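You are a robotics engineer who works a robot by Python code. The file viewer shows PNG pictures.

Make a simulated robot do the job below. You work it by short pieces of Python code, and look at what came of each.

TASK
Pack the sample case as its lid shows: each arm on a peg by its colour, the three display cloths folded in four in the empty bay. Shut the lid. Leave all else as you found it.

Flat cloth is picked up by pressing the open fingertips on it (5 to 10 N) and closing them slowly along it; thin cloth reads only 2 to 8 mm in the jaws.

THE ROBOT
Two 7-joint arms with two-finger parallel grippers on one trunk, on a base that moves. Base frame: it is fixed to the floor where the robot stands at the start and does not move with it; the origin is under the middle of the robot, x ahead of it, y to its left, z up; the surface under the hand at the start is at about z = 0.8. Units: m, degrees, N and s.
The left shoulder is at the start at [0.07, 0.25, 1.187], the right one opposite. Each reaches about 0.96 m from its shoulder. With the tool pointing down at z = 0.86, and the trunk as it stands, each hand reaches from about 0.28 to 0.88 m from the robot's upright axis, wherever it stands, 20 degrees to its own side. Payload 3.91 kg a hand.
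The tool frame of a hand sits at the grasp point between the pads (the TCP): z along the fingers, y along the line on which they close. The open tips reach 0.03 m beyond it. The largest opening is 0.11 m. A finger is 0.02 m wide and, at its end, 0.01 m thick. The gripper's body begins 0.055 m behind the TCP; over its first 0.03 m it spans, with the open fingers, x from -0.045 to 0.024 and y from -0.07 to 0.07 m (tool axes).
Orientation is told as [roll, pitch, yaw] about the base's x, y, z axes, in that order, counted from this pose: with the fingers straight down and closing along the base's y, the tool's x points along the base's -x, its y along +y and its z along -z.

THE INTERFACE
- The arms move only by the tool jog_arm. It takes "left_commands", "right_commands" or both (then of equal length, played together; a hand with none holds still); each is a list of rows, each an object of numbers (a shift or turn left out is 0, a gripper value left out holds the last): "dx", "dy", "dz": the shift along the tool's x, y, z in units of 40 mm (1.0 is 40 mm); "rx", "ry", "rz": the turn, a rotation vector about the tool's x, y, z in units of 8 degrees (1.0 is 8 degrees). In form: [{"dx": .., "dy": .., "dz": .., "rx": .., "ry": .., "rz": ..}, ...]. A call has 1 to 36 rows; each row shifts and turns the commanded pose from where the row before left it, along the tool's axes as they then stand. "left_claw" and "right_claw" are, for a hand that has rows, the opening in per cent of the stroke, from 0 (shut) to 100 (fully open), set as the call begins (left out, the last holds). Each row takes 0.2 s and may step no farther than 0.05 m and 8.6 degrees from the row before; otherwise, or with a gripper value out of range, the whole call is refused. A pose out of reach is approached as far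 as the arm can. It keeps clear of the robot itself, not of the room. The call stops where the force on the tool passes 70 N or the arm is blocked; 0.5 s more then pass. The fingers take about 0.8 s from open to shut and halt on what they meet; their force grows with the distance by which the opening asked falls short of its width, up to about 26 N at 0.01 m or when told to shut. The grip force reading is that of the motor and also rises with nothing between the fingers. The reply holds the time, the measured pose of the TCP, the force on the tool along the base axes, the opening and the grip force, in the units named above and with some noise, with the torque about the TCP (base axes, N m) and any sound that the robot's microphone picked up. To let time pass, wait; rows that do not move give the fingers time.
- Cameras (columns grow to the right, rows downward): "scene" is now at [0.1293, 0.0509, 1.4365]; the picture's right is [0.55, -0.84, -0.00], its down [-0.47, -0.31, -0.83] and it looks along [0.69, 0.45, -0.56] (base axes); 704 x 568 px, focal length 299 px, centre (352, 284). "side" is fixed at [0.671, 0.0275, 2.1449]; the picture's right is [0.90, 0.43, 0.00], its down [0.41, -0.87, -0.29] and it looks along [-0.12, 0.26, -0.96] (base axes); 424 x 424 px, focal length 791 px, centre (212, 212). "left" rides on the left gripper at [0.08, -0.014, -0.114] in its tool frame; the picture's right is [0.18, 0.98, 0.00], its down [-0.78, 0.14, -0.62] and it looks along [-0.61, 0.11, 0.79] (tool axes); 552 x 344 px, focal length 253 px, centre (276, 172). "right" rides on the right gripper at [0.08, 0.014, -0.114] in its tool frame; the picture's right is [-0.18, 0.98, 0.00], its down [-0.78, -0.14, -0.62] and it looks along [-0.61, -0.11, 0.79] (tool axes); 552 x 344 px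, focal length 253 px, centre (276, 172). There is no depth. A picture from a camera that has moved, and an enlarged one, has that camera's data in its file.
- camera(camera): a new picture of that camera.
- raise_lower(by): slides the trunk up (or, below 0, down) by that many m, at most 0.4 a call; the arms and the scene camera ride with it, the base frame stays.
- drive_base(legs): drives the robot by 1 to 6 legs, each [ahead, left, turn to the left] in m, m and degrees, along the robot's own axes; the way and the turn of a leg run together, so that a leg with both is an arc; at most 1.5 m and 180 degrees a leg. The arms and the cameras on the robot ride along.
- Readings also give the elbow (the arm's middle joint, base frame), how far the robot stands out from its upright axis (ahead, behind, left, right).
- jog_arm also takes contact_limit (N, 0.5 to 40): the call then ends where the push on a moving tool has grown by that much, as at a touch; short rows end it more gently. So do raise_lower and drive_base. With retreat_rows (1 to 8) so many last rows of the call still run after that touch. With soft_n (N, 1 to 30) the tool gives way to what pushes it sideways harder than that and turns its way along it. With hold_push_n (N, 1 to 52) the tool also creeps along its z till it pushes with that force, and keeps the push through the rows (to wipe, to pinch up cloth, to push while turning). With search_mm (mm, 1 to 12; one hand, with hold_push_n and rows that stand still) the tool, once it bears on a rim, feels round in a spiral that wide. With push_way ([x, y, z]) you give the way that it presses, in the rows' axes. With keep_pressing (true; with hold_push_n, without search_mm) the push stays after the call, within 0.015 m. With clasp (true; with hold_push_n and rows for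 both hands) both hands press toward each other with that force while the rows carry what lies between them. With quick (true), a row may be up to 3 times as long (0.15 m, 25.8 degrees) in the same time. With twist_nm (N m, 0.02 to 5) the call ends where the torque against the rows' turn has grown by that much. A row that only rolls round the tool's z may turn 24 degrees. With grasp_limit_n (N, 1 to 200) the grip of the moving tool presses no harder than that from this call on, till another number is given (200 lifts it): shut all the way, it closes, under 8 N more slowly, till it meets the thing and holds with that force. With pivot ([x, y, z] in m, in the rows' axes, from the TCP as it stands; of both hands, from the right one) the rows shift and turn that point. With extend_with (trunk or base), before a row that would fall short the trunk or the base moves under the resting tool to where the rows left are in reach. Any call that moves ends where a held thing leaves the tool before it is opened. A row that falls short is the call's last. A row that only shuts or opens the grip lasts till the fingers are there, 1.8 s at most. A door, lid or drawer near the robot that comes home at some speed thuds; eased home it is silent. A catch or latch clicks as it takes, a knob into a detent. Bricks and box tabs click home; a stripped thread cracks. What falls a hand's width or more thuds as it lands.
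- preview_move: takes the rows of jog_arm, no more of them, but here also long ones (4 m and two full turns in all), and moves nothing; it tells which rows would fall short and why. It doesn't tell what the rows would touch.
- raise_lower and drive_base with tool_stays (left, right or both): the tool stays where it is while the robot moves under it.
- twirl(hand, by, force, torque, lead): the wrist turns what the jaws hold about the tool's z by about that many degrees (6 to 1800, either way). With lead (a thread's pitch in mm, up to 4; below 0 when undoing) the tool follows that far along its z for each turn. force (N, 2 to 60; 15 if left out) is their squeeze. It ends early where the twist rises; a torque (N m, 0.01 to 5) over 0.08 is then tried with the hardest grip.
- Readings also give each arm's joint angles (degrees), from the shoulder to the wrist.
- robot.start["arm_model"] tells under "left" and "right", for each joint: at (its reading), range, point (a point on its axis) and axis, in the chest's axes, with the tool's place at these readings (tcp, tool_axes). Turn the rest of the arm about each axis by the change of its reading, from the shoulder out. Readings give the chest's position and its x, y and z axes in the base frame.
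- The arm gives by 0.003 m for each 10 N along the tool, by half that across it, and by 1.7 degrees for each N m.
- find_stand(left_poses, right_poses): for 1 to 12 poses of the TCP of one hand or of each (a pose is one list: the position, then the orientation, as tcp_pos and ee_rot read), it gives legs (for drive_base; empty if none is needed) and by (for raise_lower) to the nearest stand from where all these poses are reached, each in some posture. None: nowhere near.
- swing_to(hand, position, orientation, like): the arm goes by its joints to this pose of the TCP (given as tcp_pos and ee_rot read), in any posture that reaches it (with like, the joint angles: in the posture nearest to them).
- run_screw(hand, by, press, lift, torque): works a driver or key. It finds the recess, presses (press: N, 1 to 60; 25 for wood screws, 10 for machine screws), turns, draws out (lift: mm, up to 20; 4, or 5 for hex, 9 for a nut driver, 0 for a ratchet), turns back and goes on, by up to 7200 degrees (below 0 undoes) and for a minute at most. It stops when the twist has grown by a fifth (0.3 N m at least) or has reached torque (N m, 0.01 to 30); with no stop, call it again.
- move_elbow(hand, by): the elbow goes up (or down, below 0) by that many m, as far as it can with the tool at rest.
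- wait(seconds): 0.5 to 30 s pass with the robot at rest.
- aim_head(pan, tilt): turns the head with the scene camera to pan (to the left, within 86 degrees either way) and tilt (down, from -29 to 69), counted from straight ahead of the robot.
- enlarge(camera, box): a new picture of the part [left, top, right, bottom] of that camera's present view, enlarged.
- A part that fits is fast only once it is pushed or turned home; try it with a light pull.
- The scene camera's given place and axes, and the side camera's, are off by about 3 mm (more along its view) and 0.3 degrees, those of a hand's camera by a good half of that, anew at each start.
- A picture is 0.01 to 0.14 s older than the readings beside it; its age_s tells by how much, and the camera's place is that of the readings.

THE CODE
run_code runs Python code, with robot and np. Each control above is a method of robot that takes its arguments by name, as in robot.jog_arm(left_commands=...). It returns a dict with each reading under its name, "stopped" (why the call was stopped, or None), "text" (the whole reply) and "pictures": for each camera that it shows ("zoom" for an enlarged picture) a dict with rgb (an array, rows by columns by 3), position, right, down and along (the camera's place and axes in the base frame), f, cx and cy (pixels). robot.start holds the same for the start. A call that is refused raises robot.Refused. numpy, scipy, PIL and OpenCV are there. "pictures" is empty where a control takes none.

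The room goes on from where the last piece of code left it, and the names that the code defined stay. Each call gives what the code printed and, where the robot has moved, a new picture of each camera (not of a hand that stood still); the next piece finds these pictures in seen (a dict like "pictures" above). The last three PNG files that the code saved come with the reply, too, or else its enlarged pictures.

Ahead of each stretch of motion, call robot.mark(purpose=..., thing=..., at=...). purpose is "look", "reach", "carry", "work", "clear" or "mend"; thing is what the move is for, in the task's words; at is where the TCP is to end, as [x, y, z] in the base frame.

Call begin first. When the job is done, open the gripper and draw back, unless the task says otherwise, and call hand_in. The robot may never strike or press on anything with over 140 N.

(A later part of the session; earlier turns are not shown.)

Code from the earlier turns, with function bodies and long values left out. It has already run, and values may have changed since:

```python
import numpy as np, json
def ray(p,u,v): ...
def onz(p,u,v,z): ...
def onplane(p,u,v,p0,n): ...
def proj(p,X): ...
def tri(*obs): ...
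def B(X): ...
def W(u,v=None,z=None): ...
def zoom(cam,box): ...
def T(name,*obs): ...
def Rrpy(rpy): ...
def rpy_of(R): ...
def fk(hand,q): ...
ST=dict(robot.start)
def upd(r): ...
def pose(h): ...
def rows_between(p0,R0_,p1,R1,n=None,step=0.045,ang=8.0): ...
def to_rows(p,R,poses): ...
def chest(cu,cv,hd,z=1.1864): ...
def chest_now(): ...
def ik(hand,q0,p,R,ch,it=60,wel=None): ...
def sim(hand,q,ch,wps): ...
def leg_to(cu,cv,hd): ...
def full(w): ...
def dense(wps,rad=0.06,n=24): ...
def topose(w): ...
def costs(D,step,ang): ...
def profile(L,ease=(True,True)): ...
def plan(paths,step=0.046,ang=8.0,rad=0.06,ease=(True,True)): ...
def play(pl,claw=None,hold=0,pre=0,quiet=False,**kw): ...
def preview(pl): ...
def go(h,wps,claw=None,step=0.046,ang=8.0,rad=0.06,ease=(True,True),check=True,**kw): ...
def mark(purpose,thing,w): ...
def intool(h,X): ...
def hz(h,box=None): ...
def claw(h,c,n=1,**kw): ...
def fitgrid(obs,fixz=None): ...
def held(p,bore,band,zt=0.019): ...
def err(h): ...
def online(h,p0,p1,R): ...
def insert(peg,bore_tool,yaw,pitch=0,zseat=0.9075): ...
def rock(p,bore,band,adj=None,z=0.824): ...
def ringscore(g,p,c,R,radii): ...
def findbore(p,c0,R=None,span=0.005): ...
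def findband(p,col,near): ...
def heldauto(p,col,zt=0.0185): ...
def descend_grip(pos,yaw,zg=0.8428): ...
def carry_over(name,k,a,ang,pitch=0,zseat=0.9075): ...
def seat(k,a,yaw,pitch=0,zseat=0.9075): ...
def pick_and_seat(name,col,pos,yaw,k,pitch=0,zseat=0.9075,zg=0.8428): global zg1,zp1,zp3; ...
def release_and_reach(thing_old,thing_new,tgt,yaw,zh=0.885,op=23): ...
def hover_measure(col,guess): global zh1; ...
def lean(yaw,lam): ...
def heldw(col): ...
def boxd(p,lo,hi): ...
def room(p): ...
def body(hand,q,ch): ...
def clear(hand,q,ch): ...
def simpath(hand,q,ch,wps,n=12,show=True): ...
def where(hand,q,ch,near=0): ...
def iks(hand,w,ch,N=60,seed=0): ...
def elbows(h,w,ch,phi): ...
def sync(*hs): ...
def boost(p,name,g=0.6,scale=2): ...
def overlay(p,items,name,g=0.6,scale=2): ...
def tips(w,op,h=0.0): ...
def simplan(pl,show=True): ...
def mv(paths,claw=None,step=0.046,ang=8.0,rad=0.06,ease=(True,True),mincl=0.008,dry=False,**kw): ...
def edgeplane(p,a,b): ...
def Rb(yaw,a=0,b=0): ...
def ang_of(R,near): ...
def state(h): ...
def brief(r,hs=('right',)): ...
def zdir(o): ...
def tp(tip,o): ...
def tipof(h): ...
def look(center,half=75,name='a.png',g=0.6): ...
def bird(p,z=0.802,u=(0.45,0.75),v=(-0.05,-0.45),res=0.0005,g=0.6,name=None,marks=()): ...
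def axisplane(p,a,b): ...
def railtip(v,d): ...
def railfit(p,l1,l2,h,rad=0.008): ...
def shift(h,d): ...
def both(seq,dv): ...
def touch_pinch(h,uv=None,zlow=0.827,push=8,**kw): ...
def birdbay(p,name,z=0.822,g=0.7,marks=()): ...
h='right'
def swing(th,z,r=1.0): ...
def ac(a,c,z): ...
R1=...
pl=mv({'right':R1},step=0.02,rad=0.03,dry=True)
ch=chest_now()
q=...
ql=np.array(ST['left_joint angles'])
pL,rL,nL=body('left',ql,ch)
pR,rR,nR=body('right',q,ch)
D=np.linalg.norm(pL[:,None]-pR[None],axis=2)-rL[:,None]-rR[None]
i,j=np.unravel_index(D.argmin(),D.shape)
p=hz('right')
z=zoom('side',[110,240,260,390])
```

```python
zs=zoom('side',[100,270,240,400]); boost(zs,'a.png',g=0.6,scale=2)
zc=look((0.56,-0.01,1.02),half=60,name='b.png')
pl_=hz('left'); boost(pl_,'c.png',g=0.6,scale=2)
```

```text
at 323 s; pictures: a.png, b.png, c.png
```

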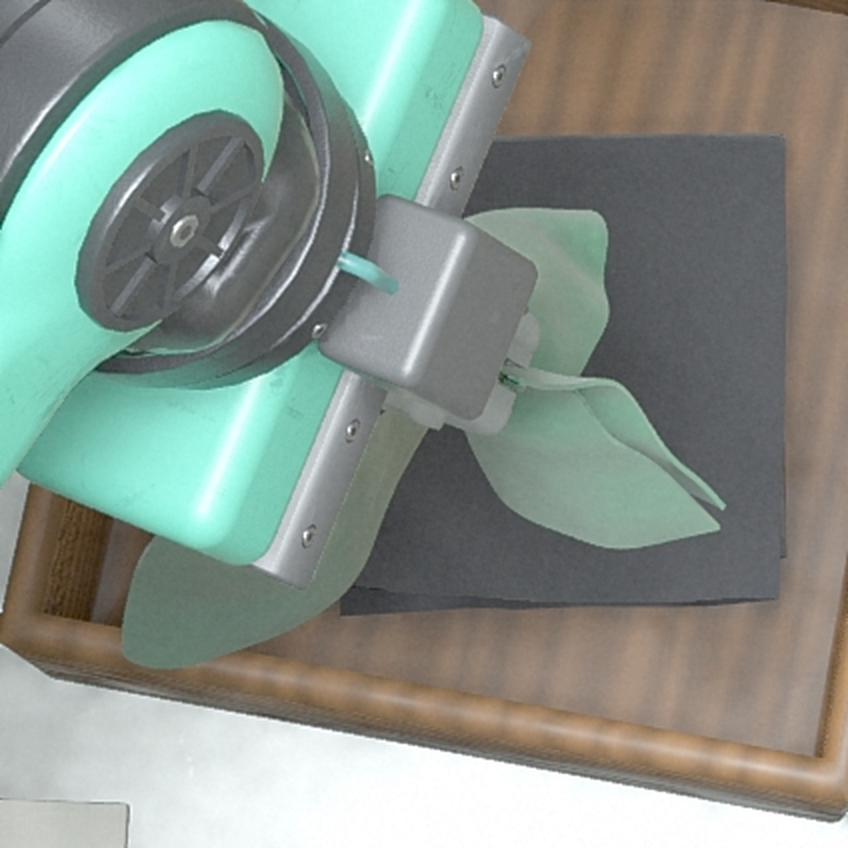

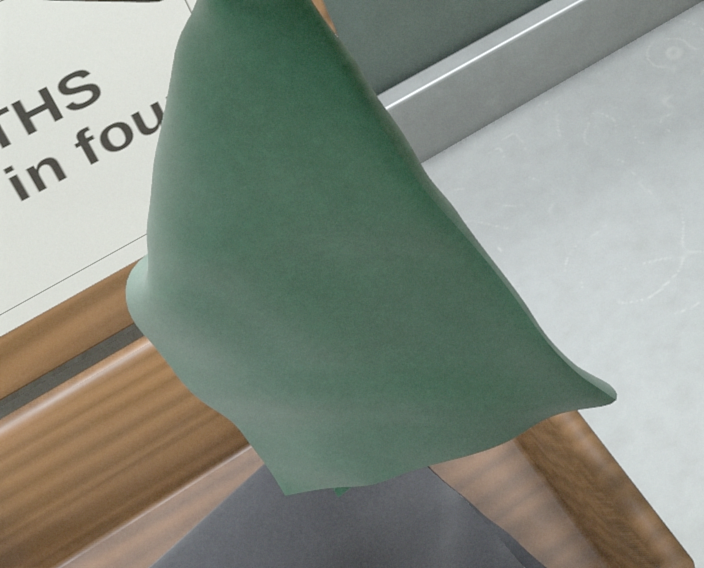

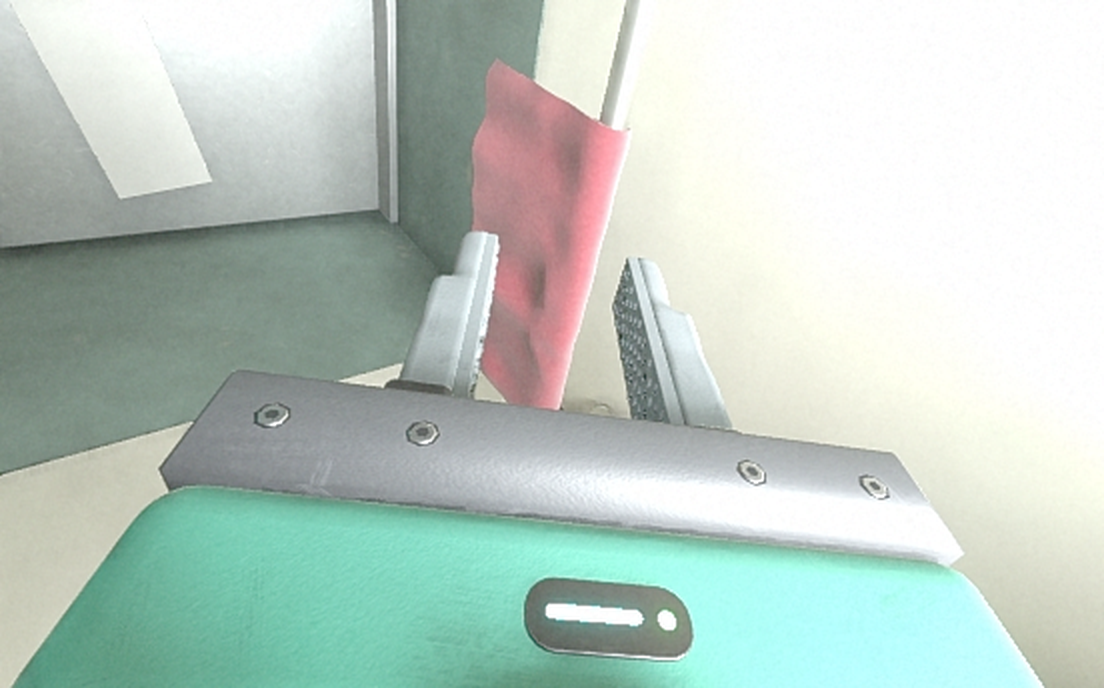

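```python
Xf=T('farfold',(zs,132/2,652/2),(zc,615,398))
Xl=T('lobe',(zs,600/2,213/2),(zc,128,290))
G=W(*tipof('right'))
for nm,(x,y) in dict(c1=(287,494),c2=(341,494)).items():
    o_,d_=ray(zc,x,y); d_=d_/np.linalg.norm(d_)
    for t in np.arange(0.58,0.78,0.02):
        X=o_+t*d_; print(nm,round(t,2),B(X).round(3),'to grip %.3f'%np.linalg.norm(X-G),'to fold %.3f'%np.linalg.norm(X-Xf))
for zz in (1.10,1.12,1.14): print(zz,B(onz(zs,722/2,515/2,zz)))
```

```text
farfold [0.5049 0.0645 0.9585] [ 0.5047 -0.0657  0.9585] [0.0023 0.0023]
lobe [0.568  0.2001 1.0282] [0.6002 0.0494 1.0282] [0.0019 0.0019]
c1 0.58 [0.494 0.039 1.035] to grip 0.167 to fold 0.130
c1 0.6 [0.505 0.038 1.019] to grip 0.174 to fold 0.120
c1 0.62 [0.516 0.038 1.002] to grip 0.183 to fold 0.113
c1 0.64 [0.527 0.037 0.985] to grip 0.194 to fold 0.109
c1 0.66 [0.538 0.037 0.969] to grip 0.206 to fold 0.108
c1 0.68 [0.549 0.036 0.952] to grip 0.219 to fold 0.111
c1 0.7 [0.56  0.036 0.935] to grip 0.234 to fold 0.118
c1 0.72 [0.572 0.035 0.919] to grip 0.249 to fold 0.127
c1 0.74 [0.583 0.034 0.902] to grip 0.265 to fold 0.139
c1 0.76 [0.594 0.034 0.885] to grip 0.281 to fold 0.152
c1 0.78 [0.605 0.033 0.869] to grip 0.298 to fold 0.167
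c2 0.58 [0.487 0.027 1.031] to grip 0.171 to fold 0.119
c2 0.6 [0.497 0.026 1.014] to grip 0.179 to fold 0.107
c2 0.62 [0.508 0.025 0.997] to grip 0.188 to fold 0.099
c2 0.64 [0.519 0.024 0.981] to grip 0.198 to fold 0.093
c2 0.66 [0.53  0.023 0.964] to grip 0.210 to fold 0.092
c2 0.68 [0.541 0.022 0.947] to grip 0.224 to fold 0.095
c2 0.7 [0.551 0.021 0.93 ] to grip 0.238 to fold 0.102
c2 0.72 [0.562 0.02  0.913] to grip 0.253 to fold 0.113
c2 0.74 [0.573 0.019 0.897] to grip 0.268 to fold 0.125
c2 0.76 [0.584 0.018 0.88 ] to grip 0.284 to fold 0.139
c2 0.78 [0.595 0.017 0.863] to grip 0.301 to fold 0.155
1.1 [ 0.6426 -0.021   1.1   ]
1.12 [ 0.6428 -0.0234  1.12  ]
1.14 [ 0.6431 -0.0257  1.14  ]
at 323 s; pictures: none, as the robot has not moved
```

```python
def detail(pl,every=3,h='right'):
    ch=chest_now();q=np.array(ST[h+'_joint angles']);oh='left' if h=='right' else 'right'
    ql=np.array(ST[oh+'_joint angles']);pL,rL,nL=body(oh,ql,ch)
    for k,w in enumerate(pl[h]):
        q,e,pts=ik(h,q,*topose(w),ch)
        if oh in pl:
            ql,_,_=ik(oh,ql,*topose(pl[oh][k]),ch);pL,rL,nL=body(oh,ql,ch)
        if k%every==0 or k==len(pl[h])-1:
            pR,rR,nR=body(h,q,ch);D=np.linalg.norm(pL[:,None]-pR[None],axis=2)-rL[:,None]-rR[None];i,j=np.unravel_index(D.argmin(),D.shape)
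            cl={kk:(round(float((d-rR).min()),3),nR[int((d-rR).argmin())]) for kk,d in room(B(pR)).items()}
            bad={kk:vv for kk,vv in cl.items() if vv[0]<0.035}
            print(k,np.round(w[:3],3),np.round(w[3:]),q.round(),'arms %.3f'%D.min(),nL[i],nR[j],bad)
O1=[tp((0.60,-0.13,1.165),(-25,0,-24)),tp((0.62,-0.24,1.10),(-42,0,-26)),tp((0.63,-0.44,1.085),(-55,-8,-26)),tp((0.63,-0.42,1.04),(-50,-8,-24)),tp((0.635,-0.29,0.925),(-15,0,-14)),tp((0.64,-0.18,0.84),(22,0,-4)),tp((0.64,-0.155,0.812),(32,0,0))]
pl=mv({'right':O1},step=0.03,rad=0.04,dry=True);detail(pl)
```

```text
sim right n 30 q [  78.    4. -112.   61.  -90.   65. -172.] err 0.047 limit 0 elb [ 0.34 -0.31  1.19] (0.015, 'rwall', 'elbow')
PREVIEW right hand would fall short: row 29, 30 (row 29: joint 7 at its end (1 is at the shoulder); short by 0.017 m and 5.0 degrees; another posture of the arm reaches the last pose; with extend_with the robot looks for a place from which the rows are in reach)
0 [ 0.581 -0.023  1.193] [-13.   0. -20.] [  96.    9.  -83.  100. -101.   87. -104.] arms 0.056 elbow fore {}
3 [ 0.586 -0.105  1.192] [-22.   0. -23.] [  94.   19.  -82.  102. -103.   85. -102.] arms 0.101 fore fore {}
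6 [ 0.597 -0.185  1.16 ] [-33.   0. -25.] [  90.   27.  -83.  101. -106.   80. -100.] arms 0.115 body fore {}
9 [ 0.608 -0.264  1.126] [-43.  -1. -26.] [  86.   33.  -83.   97. -109.   75. -100.] arms 0.139 body fore {}
12 [ 0.613 -0.351  1.118] [-49.  -5. -26.] [  86.   37.  -83.   91. -109.   73. -104.] arms 0.152 body fore {'rwall': (0.021, 'elbow')}
15 [ 0.617 -0.428  1.095] [-53.  -8. -25.] [  84.   39.  -83.   83. -110.   70. -110.] arms 0.196 body fore {'rwall': (0.015, 'elbow')}
18 [ 0.621 -0.372  1.028] [-38.  -5. -21.] [  81.   34.  -87.   83. -110.   70. -119.] arms 0.235 body fore {'rwall': (0.032, 'elbow')}
21 [ 0.626 -0.307  0.97 ] [-20.  -1. -15.] [  78.   28.  -90.   80. -107.   69. -134.] arms 0.270 body fore {}
24 [ 0.632 -0.24   0.916] [ 2.  0. -9.] [  76.   20.  -94.   75. -106.   70. -152.] arms 0.295 body fore {}
27 [ 0.638 -0.175  0.863] [24.  0. -3.] [  74.    9. -101.   66. -101.   70. -172.] arms 0.286 body elbow {}
29 [ 0.64  -0.155  0.842] [32.  0.  0.] [  78.    4. -112.   61.  -90.   65. -172.] arms 0.254 body elbow {'case': (0.03, 'body')}
at 323 s; pictures: scene, side
```

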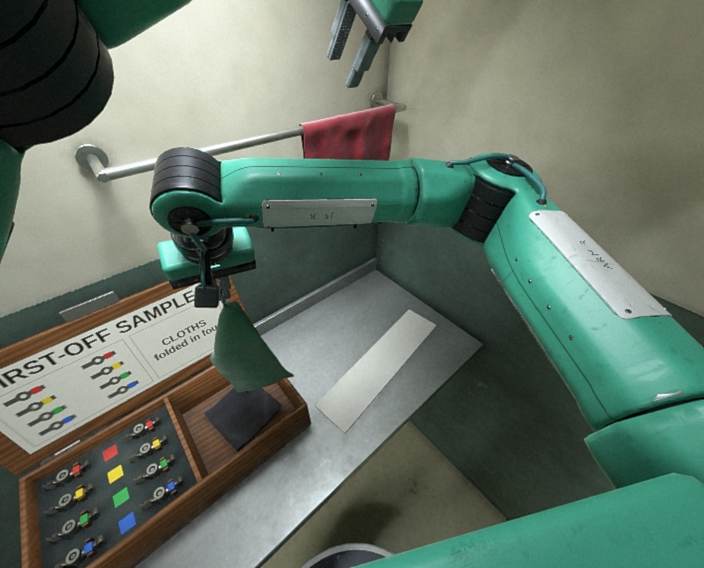

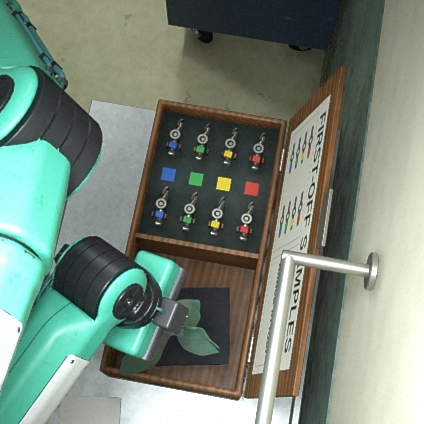

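```python
mark('mend','green display cloth',(0.59,-0.43,1.11))
O1=[tp((0.595,-0.13,1.168),(-25,-3,-22)),tp((0.60,-0.24,1.11),(-45,-8,-22)),tp((0.605,-0.44,1.085),(-62,-17,-20))]
O2=[tp((0.607,-0.42,1.04),(-58,-15,-20)),tp((0.63,-0.295,0.925),(-22,-4,-12)),tp((0.65,-0.185,0.838),(8,0,-3)),tp((0.655,-0.16,0.812),(14,0,0))]
pl=mv({'right':O1+O2},step=0.03,rad=0.04,dry=True);detail(pl,4)
r=mv({'right':O1},step=0.03,rad=0.05)
zc=look((0.60,-0.43,0.95),half=60,name='b.png')
pl_=hz('left'); boost(pl_,'c.png',g=0.9,scale=2)
```

```text
sim right n 29 q [  71.    4.  -98.   56. -101.   72. -167.] err 0.000 limit 5 elb [ 0.33 -0.3   1.15] (0.016, 'rwall', 'elbow')
0 [ 0.58  -0.023  1.193] [-13.  -0. -20.] [  96.    9.  -83.  100. -101.   88. -104.] arms 0.055 elbow fore {}
4 [ 0.584 -0.136  1.189] [-27.  -3. -22.] [  95.   21.  -83.  102. -103.   87. -101.] arms 0.103 body fore {}
8 [ 0.589 -0.243  1.139] [-45.  -8. -22.] [  91.   30.  -86.  100. -110.   84.  -93.] arms 0.125 body fore {}
12 [ 0.593 -0.361  1.121] [-56. -14. -21.] [  89.   37.  -87.   93. -113.   81.  -95.] arms 0.143 body fore {'rwall': (0.022, 'elbow')}
16 [ 0.6   -0.401  1.058] [-54. -14. -19.] [  85.   37.  -89.   87. -115.   75. -101.] arms 0.210 body fore {'rwall': (0.022, 'elbow')}
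20 [ 0.618 -0.316  0.976] [-29.  -6. -14.] [  80.   28.  -93.   82. -110.   72. -122.] arms 0.260 body fore {}
24 [ 0.639 -0.227  0.901] [-4. -2. -6.] [  76.   16.  -96.   71. -105.   71. -146.] arms 0.294 body elbow {}
28 [ 0.655 -0.16   0.842] [14.  0.  0.] [  71.    4.  -98.   56. -101.   72. -167.] arms 0.294 body elbow {'case': (0.034, 'body')}
sim right n 17 q [  88.   39.  -87.   87. -114.   79.  -97.] err 0.000 limit 27 elb [ 0.18 -0.48  1.27] (0.015, 'rwall', 'elbow')
right rows 17 err mm [-1.1  0.3 -1.4] rot err [ 0.5 -0.  -0.1]
t 327.5 stopped None
right uvz [ 0.5937 -0.4311  1.1105] ang [-62.  -17.2 -19.6] F [0.4 0.2 0.7] w 0.0038 gf 25.4 q [88.4, 39.5, -87.1, 87.9, -114.6, 79.4, -96.3] elb [ 0.172 -0.478  1.273]
at 328 s; pictures: scene, right, side, b.png, c.png
```

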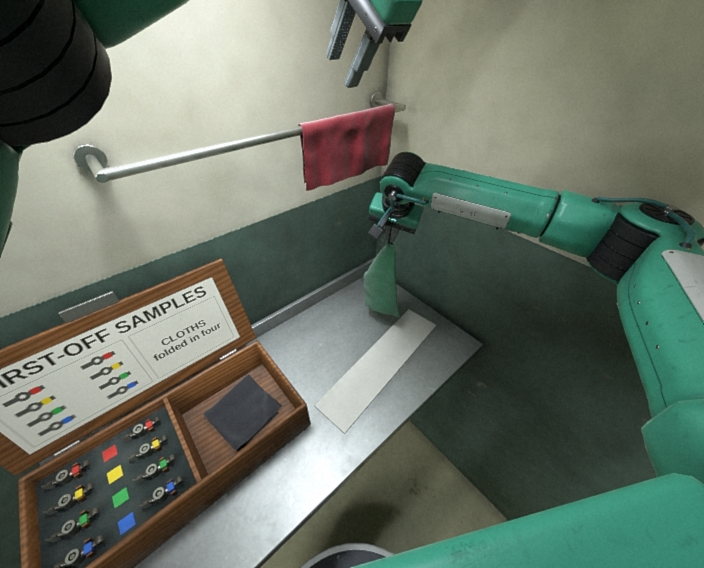

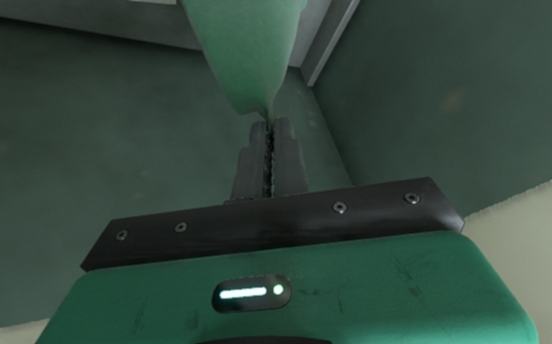

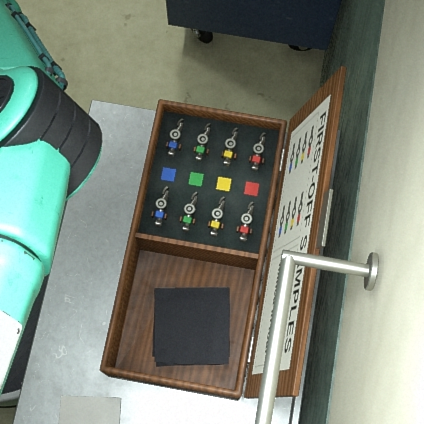

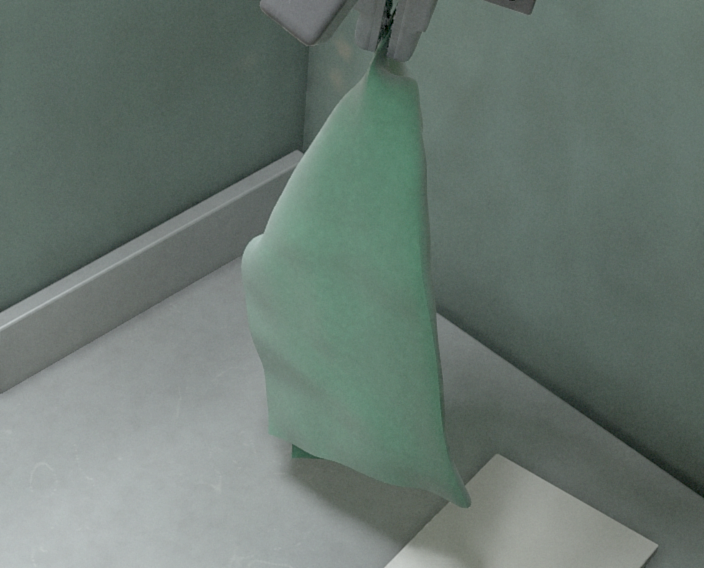

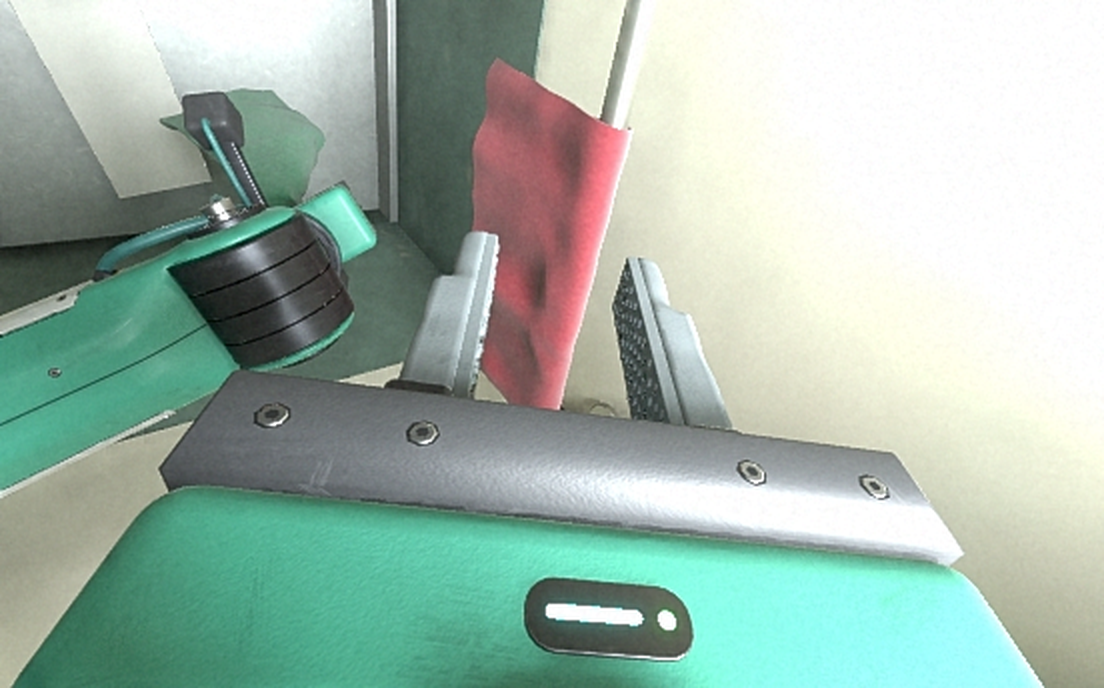

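```python
T('fold',(pl_,161/2,121/2),(zc,468,505)); T('free',(pl_,272/2,90/2),(zc,270,436)); T('lobe',(pl_,325/2,138/2),(zc,245,250))
```

```text
fold [ 0.6036 -0.2773  0.8674] [ 0.5134 -0.4214  0.8674] [0.0072 0.0072]
free [ 0.7083 -0.2229  0.8425] [ 0.6286 -0.3954  0.8425] [0.009 0.009]
lobe [ 0.7441 -0.2313  0.9415] [ 0.6611 -0.4125  0.9415] [0.002 0.002]
at 328 s; pictures: none, as the robot has not moved
```

```python
O2=[tp((0.606,-0.432,1.062),(-60,-16,-20)),tp((0.610,-0.385,1.025),(-52,-12,-19)),tp((0.630,-0.275,0.925),(-22,-3,-12)),tp((0.650,-0.170,0.838),(6,5,-3)),tp((0.655,-0.140,0.813),(12,7,0))]
mark('mend','green display cloth',O2[-1])
pl=mv({'right':O2},step=0.02,rad=0.03,dry=True);detail(pl,4)
r=mv({'right':O2},step=0.02,rad=0.03)
p=hz('right'); boost(p,'a.png',g=0.7,scale=2)
zc=look((0.64,-0.26,0.80),half=75,name='b.png')
bird(zc,z=0.803,u=(0.47,0.78),v=(-0.06,-0.46),res=0.0005,name='c.png')
```

```text
sim right n 22 q [  70.    4.  -95.   56.  -97.   71. -168.] err 0.000 limit 4 elb [ 0.33 -0.31  1.14] (0.014, 'rwall', 'elbow')
0 [ 0.595 -0.429  1.103] [-61. -17. -20.] [  88.   39.  -87.   87. -115.   78.  -97.] arms 0.176 body fore {'rwall': (0.014, 'elbow')}
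4 [ 0.601 -0.377  1.05 ] [-51. -12. -19.] [  84.   36.  -89.   88. -114.   75. -102.] arms 0.211 body fore {'rwall': (0.025, 'elbow')}
8 [ 0.613 -0.32   0.997] [-35.  -7. -15.] [  81.   30.  -91.   84. -111.   74. -115.] arms 0.245 body fore {}
12 [ 0.627 -0.262  0.945] [-19.  -2. -11.] [  78.   23.  -93.   79. -107.   72. -130.] arms 0.277 body fore {}
16 [ 0.641 -0.203  0.894] [-3.  3. -6.] [  74.   14.  -95.   69. -102.   71. -148.] arms 0.299 body elbow {}
20 [ 0.654 -0.149  0.847] [11.  7. -1.] [  70.    5.  -95.   57.  -98.   71. -166.] arms 0.304 body elbow {}
21 [ 0.655 -0.144  0.843] [12.  7.  0.] [  70.    4.  -95.   56.  -97.   71. -168.] arms 0.305 body elbow {'case': (0.029, 'body')}
sim right n 22 q [  70.    4.  -95.   56.  -97.   71. -168.] err 0.000 limit 4 elb [ 0.33 -0.31  1.14] (0.014, 'rwall', 'elbow')
right rows 22 err mm [-1.1 -0.1 -0.4] rot err [0.4 0.  0.2]
t 332.9 stopped None
right uvz [ 0.6539 -0.1437  0.8424] ang [11.8  6.6 -0. ] F [ 0.1 -0.9  3.7] w 0.0038 gf 26.8 q [69.7, 5.0, -94.7, 57.6, -98.1, 70.9, -166.5] elb [ 0.326 -0.307  1.141]
at 333 s; pictures: scene, right, side, a.png, b.png, c.png
```

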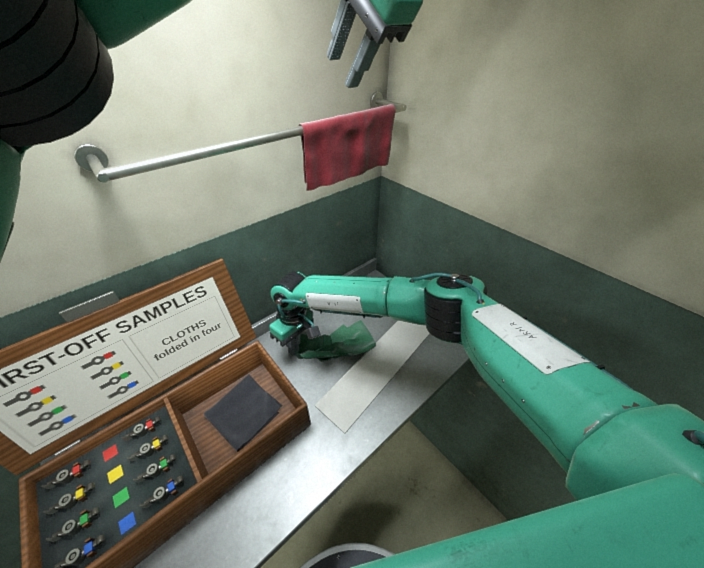

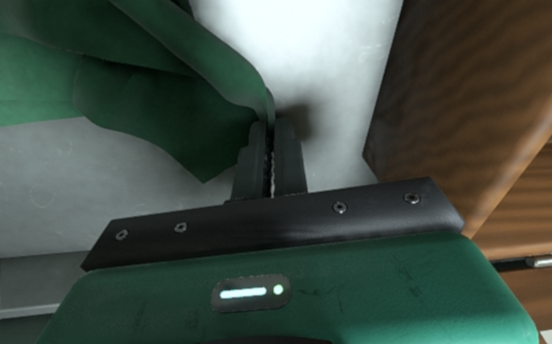

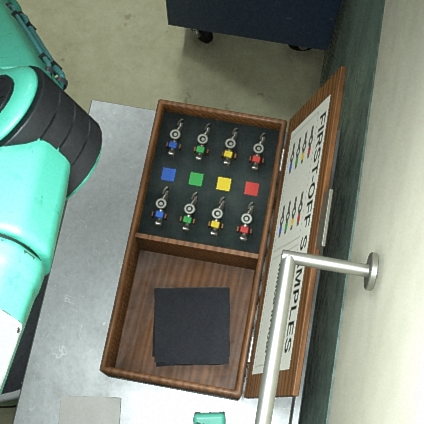

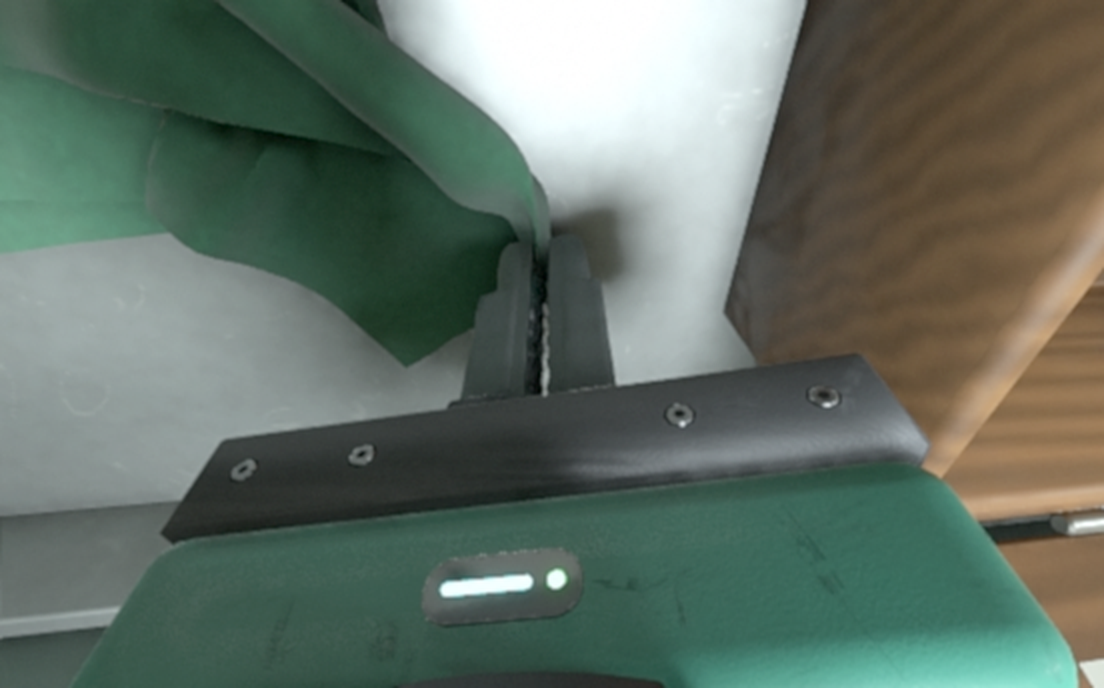

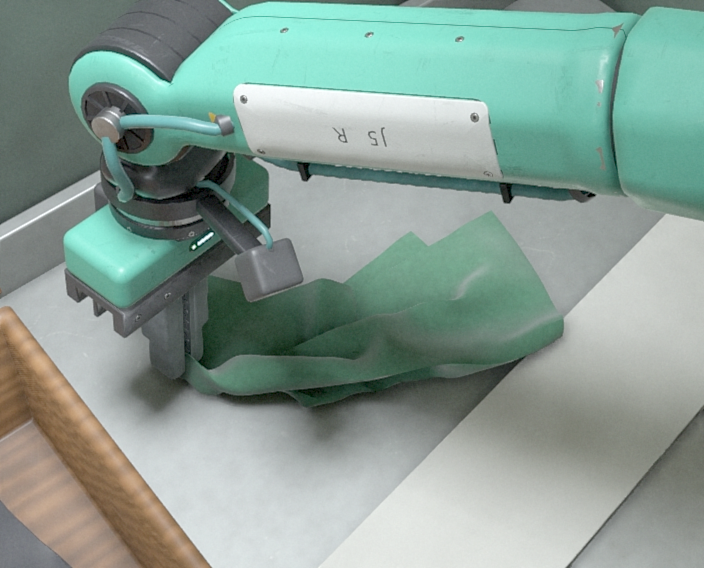

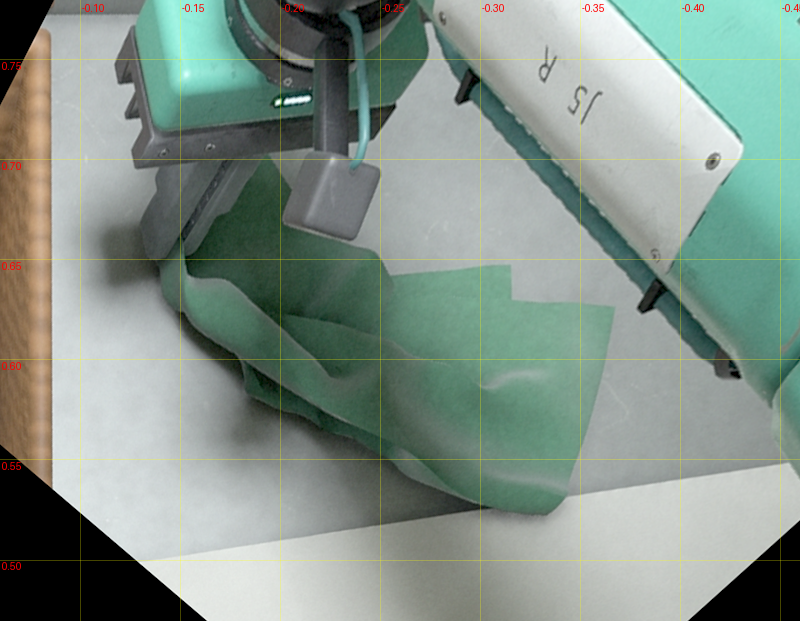

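```python
sync('left','right'); print(state('left'),state('right'))
Rr=[tp((0.645,-0.17,0.86),(0,4,-2)),tp((0.61,-0.25,0.96),(-45,-3,-6)),tp((0.57,-0.29,1.08),(-90,-8,0)),tp((0.55,-0.29,1.19),(-128,-10,6))]
Ll=[tp((0.57,-0.20,1.42),(-90,-8,-30)),tp((0.54,-0.12,1.30),(-85,-25,-25)),tp((0.51,-0.09,1.16),(-78,-42,-22)),tp((0.50,-0.10,1.04),(-70,-55,-20))]
pl=mv({'right':Rr,'left':Ll},step=0.035,rad=0.05,dry=True);detail(pl,3,'right');detail(pl,3,'left')
print(zdir((-70,-55,-20)),B(Rb(-70,-55,-20)[:,1]),B(Rb(-70,-55,-20)[:,0]))
```

```text
[  0.5759  -0.28     1.4699 -89.9      0.0625 -35.7999] [ 0.6539 -0.1437  0.8424 11.7795  6.6483 -0.0468]
sim right n 21 q [ 98.  25. -83.  84. -89. 111. -22.] err 0.000 limit 4 elb [ 0.25 -0.43  1.33] (0.032, 'rail', 'cam')
sim left n 21 q [  77.   40. -101.  134.   13.  -56.   76.] err 0.000 limit 8 elb [0.63 0.39 1.2 ] (0.065, 'lid', 'elbow')
0 [ 0.653 -0.147  0.848] [10.  6. -0.] [  70.    5.  -95.   57.  -98.   71. -165.] arms 0.302 body elbow {'case': (0.033, 'body')}
3 [ 0.638 -0.183  0.903] [-7.  3. -3.] [  75.   12.  -94.   69. -100.   74. -144.] arms 0.276 body fore {}
6 [ 0.62  -0.22   0.953] [-28.  -0.  -5.] [  78.   19.  -93.   78. -102.   78. -119.] arms 0.218 body fore {}
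9 [ 0.601 -0.253  1.008] [-52.  -4.  -5.] [  82.   24.  -91.   84. -102.   83.  -96.] arms 0.174 motor fore {}
12 [ 0.583 -0.272  1.066] [-74.  -6.  -2.] [  86.   26.  -88.   86. -100.   91.  -74.] arms 0.133 motor cam {}
15 [ 0.568 -0.284  1.13 ] [-97.  -8.   1.] [ 91.  27. -86.  87. -96. 100. -52.] arms 0.135 motor cam {}
18 [ 0.557 -0.285  1.196] [-120.  -10.    5.] [ 96.  26. -84.  85. -91. 108. -30.] arms 0.205 motor body {}
20 [ 0.553 -0.285  1.219] [-128.  -10.    6.] [ 98.  25. -83.  84. -89. 111. -22.] arms 0.232 motor body {'rail': (0.032, 'cam')}
0 [ 0.572 -0.266  1.466] [-90.  -1. -35.] [ 128.  -10.  -94.   52.   91. -102.   -5.] arms 0.302 elbow body {}
3 [ 0.552 -0.188  1.43 ] [-89. -10. -30.] [126.   8. -89.  81.  94. -97.  12.] arms 0.276 fore body {}
6 [ 0.536 -0.136  1.363] [-87. -20. -27.] [121.  20. -88. 104.  90. -87.  27.] arms 0.218 fore body {}
9 [ 0.524 -0.105  1.305] [-84. -27. -25.] [117.  28. -89. 117.  82. -79.  37.] arms 0.174 fore motor {}
12 [ 0.509 -0.082  1.226] [-80. -37. -23.] [108.  34. -93. 130.  64. -70.  52.] arms 0.133 cam motor {}
15 [ 0.499 -0.073  1.16 ] [-77. -44. -22.] [ 98.  37. -97. 136.  45. -65.  63.] arms 0.135 cam motor {}
18 [ 0.493 -0.075  1.085] [-72. -52. -20.] [  83.   40. -100.  136.   21.  -60.   73.] arms 0.205 body motor {}
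20 [ 0.491 -0.076  1.056] [-70. -55. -20.] [  77.   40. -101.  134.   13.  -56.   76.] arms 0.232 body motor {}
[ 0.2915 -0.8015 -0.5221] [ 0.9397  0.3419 -0.0003] [-0.1787  0.4906 -0.8529]
at 336 s; pictures: scene, side
```

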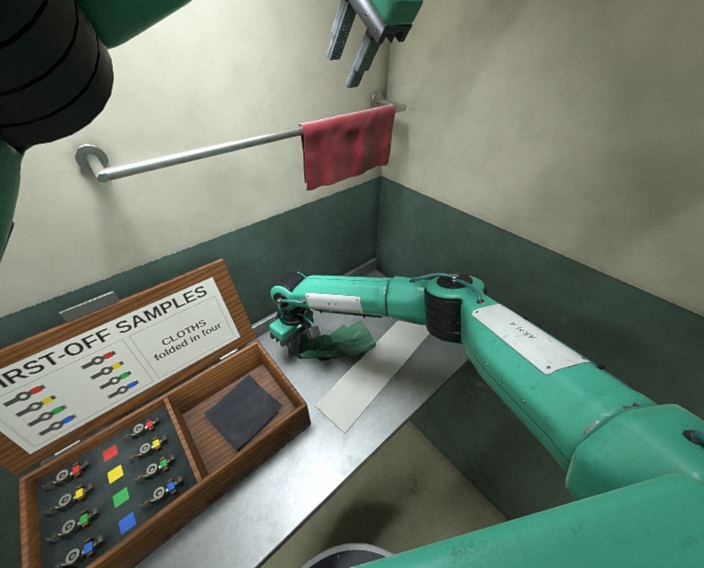

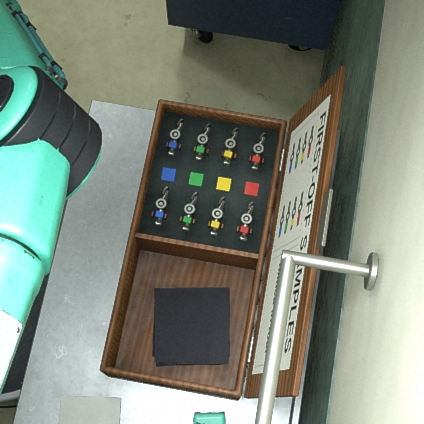

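```python
Rr=[tp((0.645,-0.17,0.86),(0,4,-2)),tp((0.61,-0.26,0.96),(-45,-3,-6)),tp((0.57,-0.32,1.08),(-90,-9,0)),tp((0.545,-0.335,1.19),(-128,-12,6))]
Ll=[tp((0.57,-0.21,1.43),(-90,-8,-30)),tp((0.54,-0.14,1.31),(-85,-25,-25)),tp((0.51,-0.13,1.17),(-78,-42,-22)),tp((0.50,-0.15,1.05),(-70,-54,-20))]
pl=mv({'right':Rr,'left':Ll},step=0.03,rad=0.05,dry=True);detail(pl,4,'right');detail(pl,4,'left')
mark('mend','green display cloth',Rr[-1])
r=mv({'right':Rr,'left':Ll},step=0.03,rad=0.05,mincl=0.012,hold=2)
zc=look((0.55,-0.29,1.06),half=85,name='a.png')
pl_=hz('left'); boost(pl_,'b.png',g=0.8,scale=2)
p=hz('right'); boost(p,'c.png',g=0.7,scale=2)
```

```text
sim right n 21 q [ 98.  28. -84.  83. -92. 111. -27.] err 0.000 limit 4 elb [ 0.24 -0.44  1.33] (0.023, 'red', 'cam')
sim left n 21 q [  80.   32. -100.  128.   18.  -58.   77.] err 0.000 limit 12 elb [0.64 0.33 1.22] (0.062, 'bwall', 'elbow')
0 [ 0.653 -0.148  0.849] [10.  6. -0.] [  70.    5.  -95.   58.  -98.   71. -165.] arms 0.303 body elbow {'case': (0.034, 'body')}
4 [ 0.632 -0.199  0.921] [-14.   2.  -3.] [  76.   15.  -94.   72. -101.   75. -135.] arms 0.262 body fore {}
8 [ 0.607 -0.255  0.99 ] [-44.  -3.  -5.] [  81.   23.  -92.   82. -103.   81. -104.] arms 0.187 body fore {}
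12 [ 0.583 -0.296  1.068] [-74.  -7.  -2.] [  87.   27.  -89.   85. -100.   91.  -76.] arms 0.133 motor fore {}
16 [ 0.562 -0.32   1.152] [-105.  -10.    2.] [ 93.  29. -86.  85. -96. 103. -48.] arms 0.144 motor cam {}
20 [ 0.548 -0.329  1.219] [-128.  -12.    6.] [ 98.  28. -84.  83. -92. 111. -27.] arms 0.216 motor body {'red': (0.023, 'cam')}
0 [ 0.572 -0.268  1.468] [-90.  -1. -35.] [ 128.  -11.  -94.   51.   91. -102.   -5.] arms 0.303 elbow body {}
4 [ 0.547 -0.183  1.42 ] [-89. -13. -29.] [125.  10. -89.  86.  93. -94.  15.] arms 0.262 fore body {}
8 [ 0.528 -0.134  1.334] [-85. -25. -25.] [119.  23. -89. 109.  85. -82.  33.] arms 0.187 fore body {}
12 [ 0.509 -0.116  1.237] [-80. -36. -23.] [109.  29. -93. 125.  66. -70.  52.] arms 0.133 fore motor {}
16 [ 0.497 -0.116  1.147] [-75. -46. -21.] [ 95.  31. -98. 130.  41. -64.  67.] arms 0.144 cam motor {}
20 [ 0.491 -0.126  1.066] [-70. -54. -20.] [  80.   32. -100.  128.   18.  -58.   77.] arms 0.216 body motor {}
sim right n 21 q [ 98.  28. -84.  83. -92. 111. -27.] err 0.000 limit 4 elb [ 0.24 -0.44  1.33] (0.023, 'red', 'cam')
sim left n 21 q [  80.   32. -100.  128.   18.  -58.   77.] err 0.000 limit 12 elb [0.64 0.33 1.22] (0.062, 'bwall', 'elbow')
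right rows 23 err mm [ 1.1 -2.8 -2.2] rot err [ 0.2 -0.1 -0.2]
left rows 23 err mm [ 1.   1.  -0.3] rot err [0.1 0.2 0.2]
t 342.4 stopped None
right uvz [ 0.5493 -0.3315  1.217 ] ang [-127.8  -12.     6.2] F [ 0.2  0.1 -0.2] w 0.0034 gf 26.0 q [107.6, 28.6, -98.6, 83.8, -83.1, 102.4, -27.3] elb [ 0.223 -0.433  1.388]
left uvz [ 0.4922 -0.1252  1.0658] ang [-70.2 -53.9 -19.9] F [-0.5  0.6 -0.5] w 0.0395 gf 0.0 q [79.5, 32.2, -99.6, 128.8, 17.9, -59.0, 75.8] elb [0.635 0.334 1.215]
at 343 s; pictures: scene, right, left, side, a.png, b.png, c.png
```

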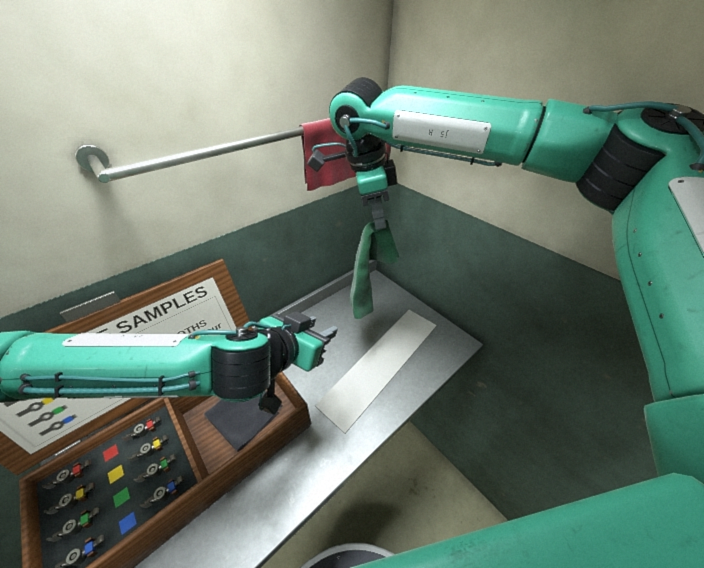

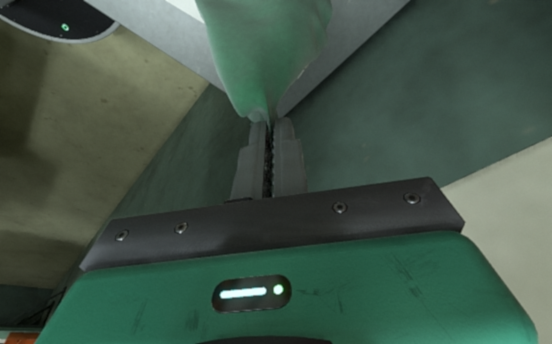

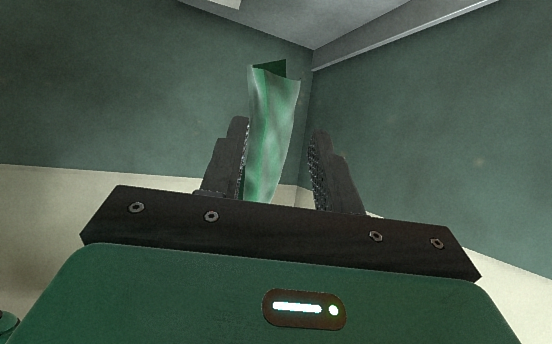

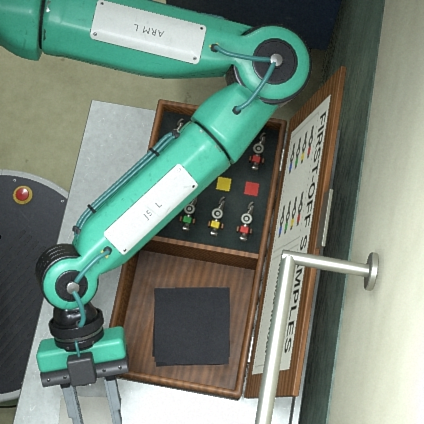

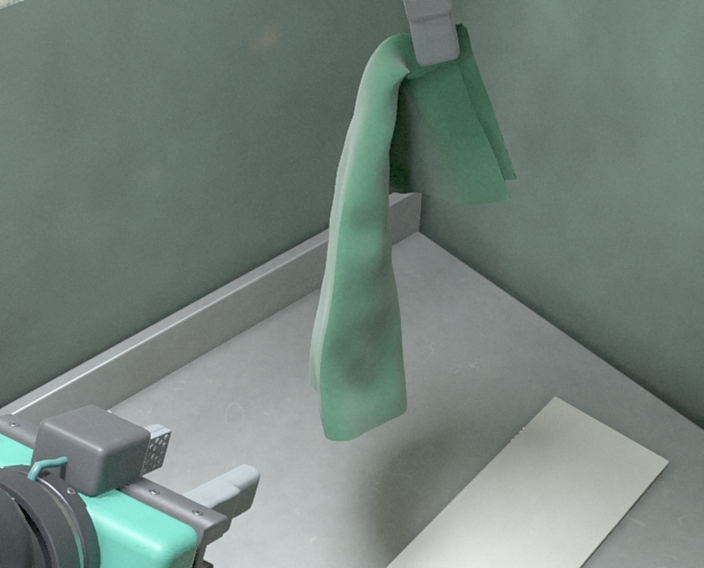

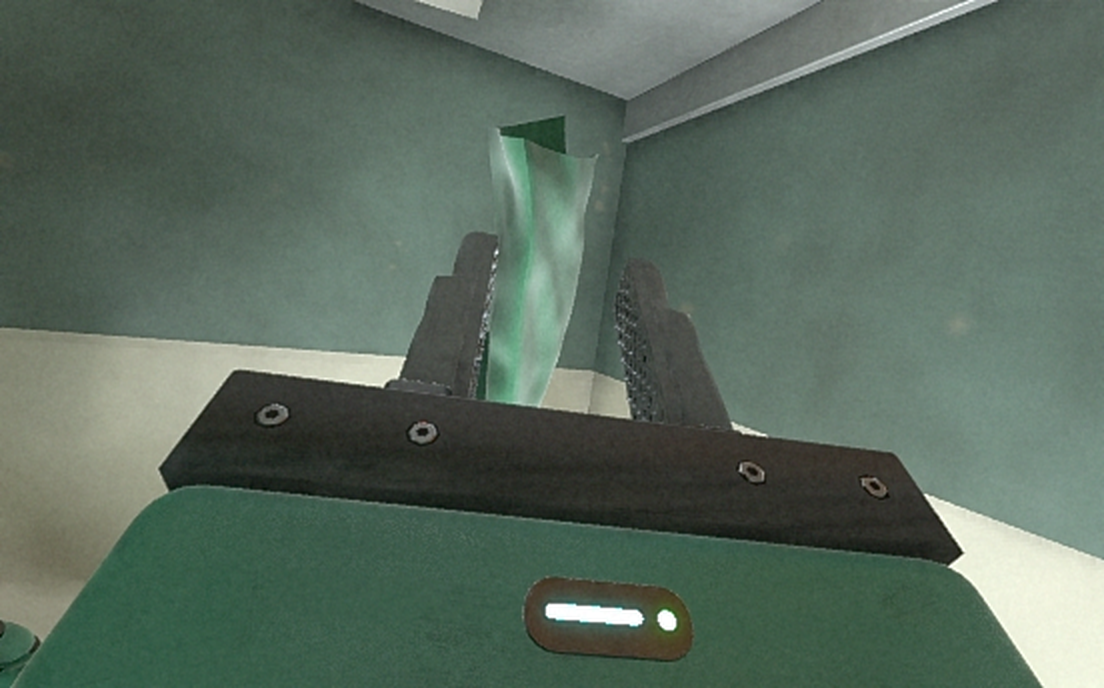

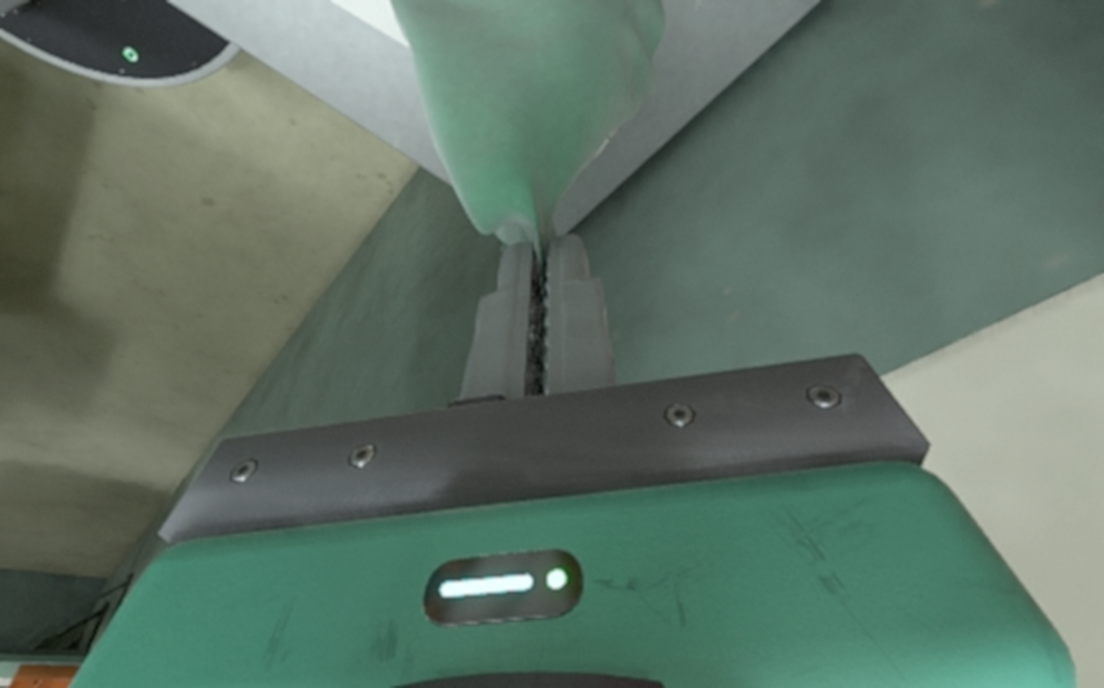

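```python
zl=hz('left',[225,45,325,125]); boost(zl,'a.png',g=0.7,scale=2)
Sx=robot.camera(camera='scene')['pictures']['scene']
zc=zoom('scene',[335,270,397,320]); boost(zc,'b.png',g=0.7,scale=1)
zc3=zoom('scene',[340,210,410,267]); boost(zc3,'c.png',g=0.7,scale=1)
```

```text
at 344 s; pictures: a.png, b.png, c.png
```

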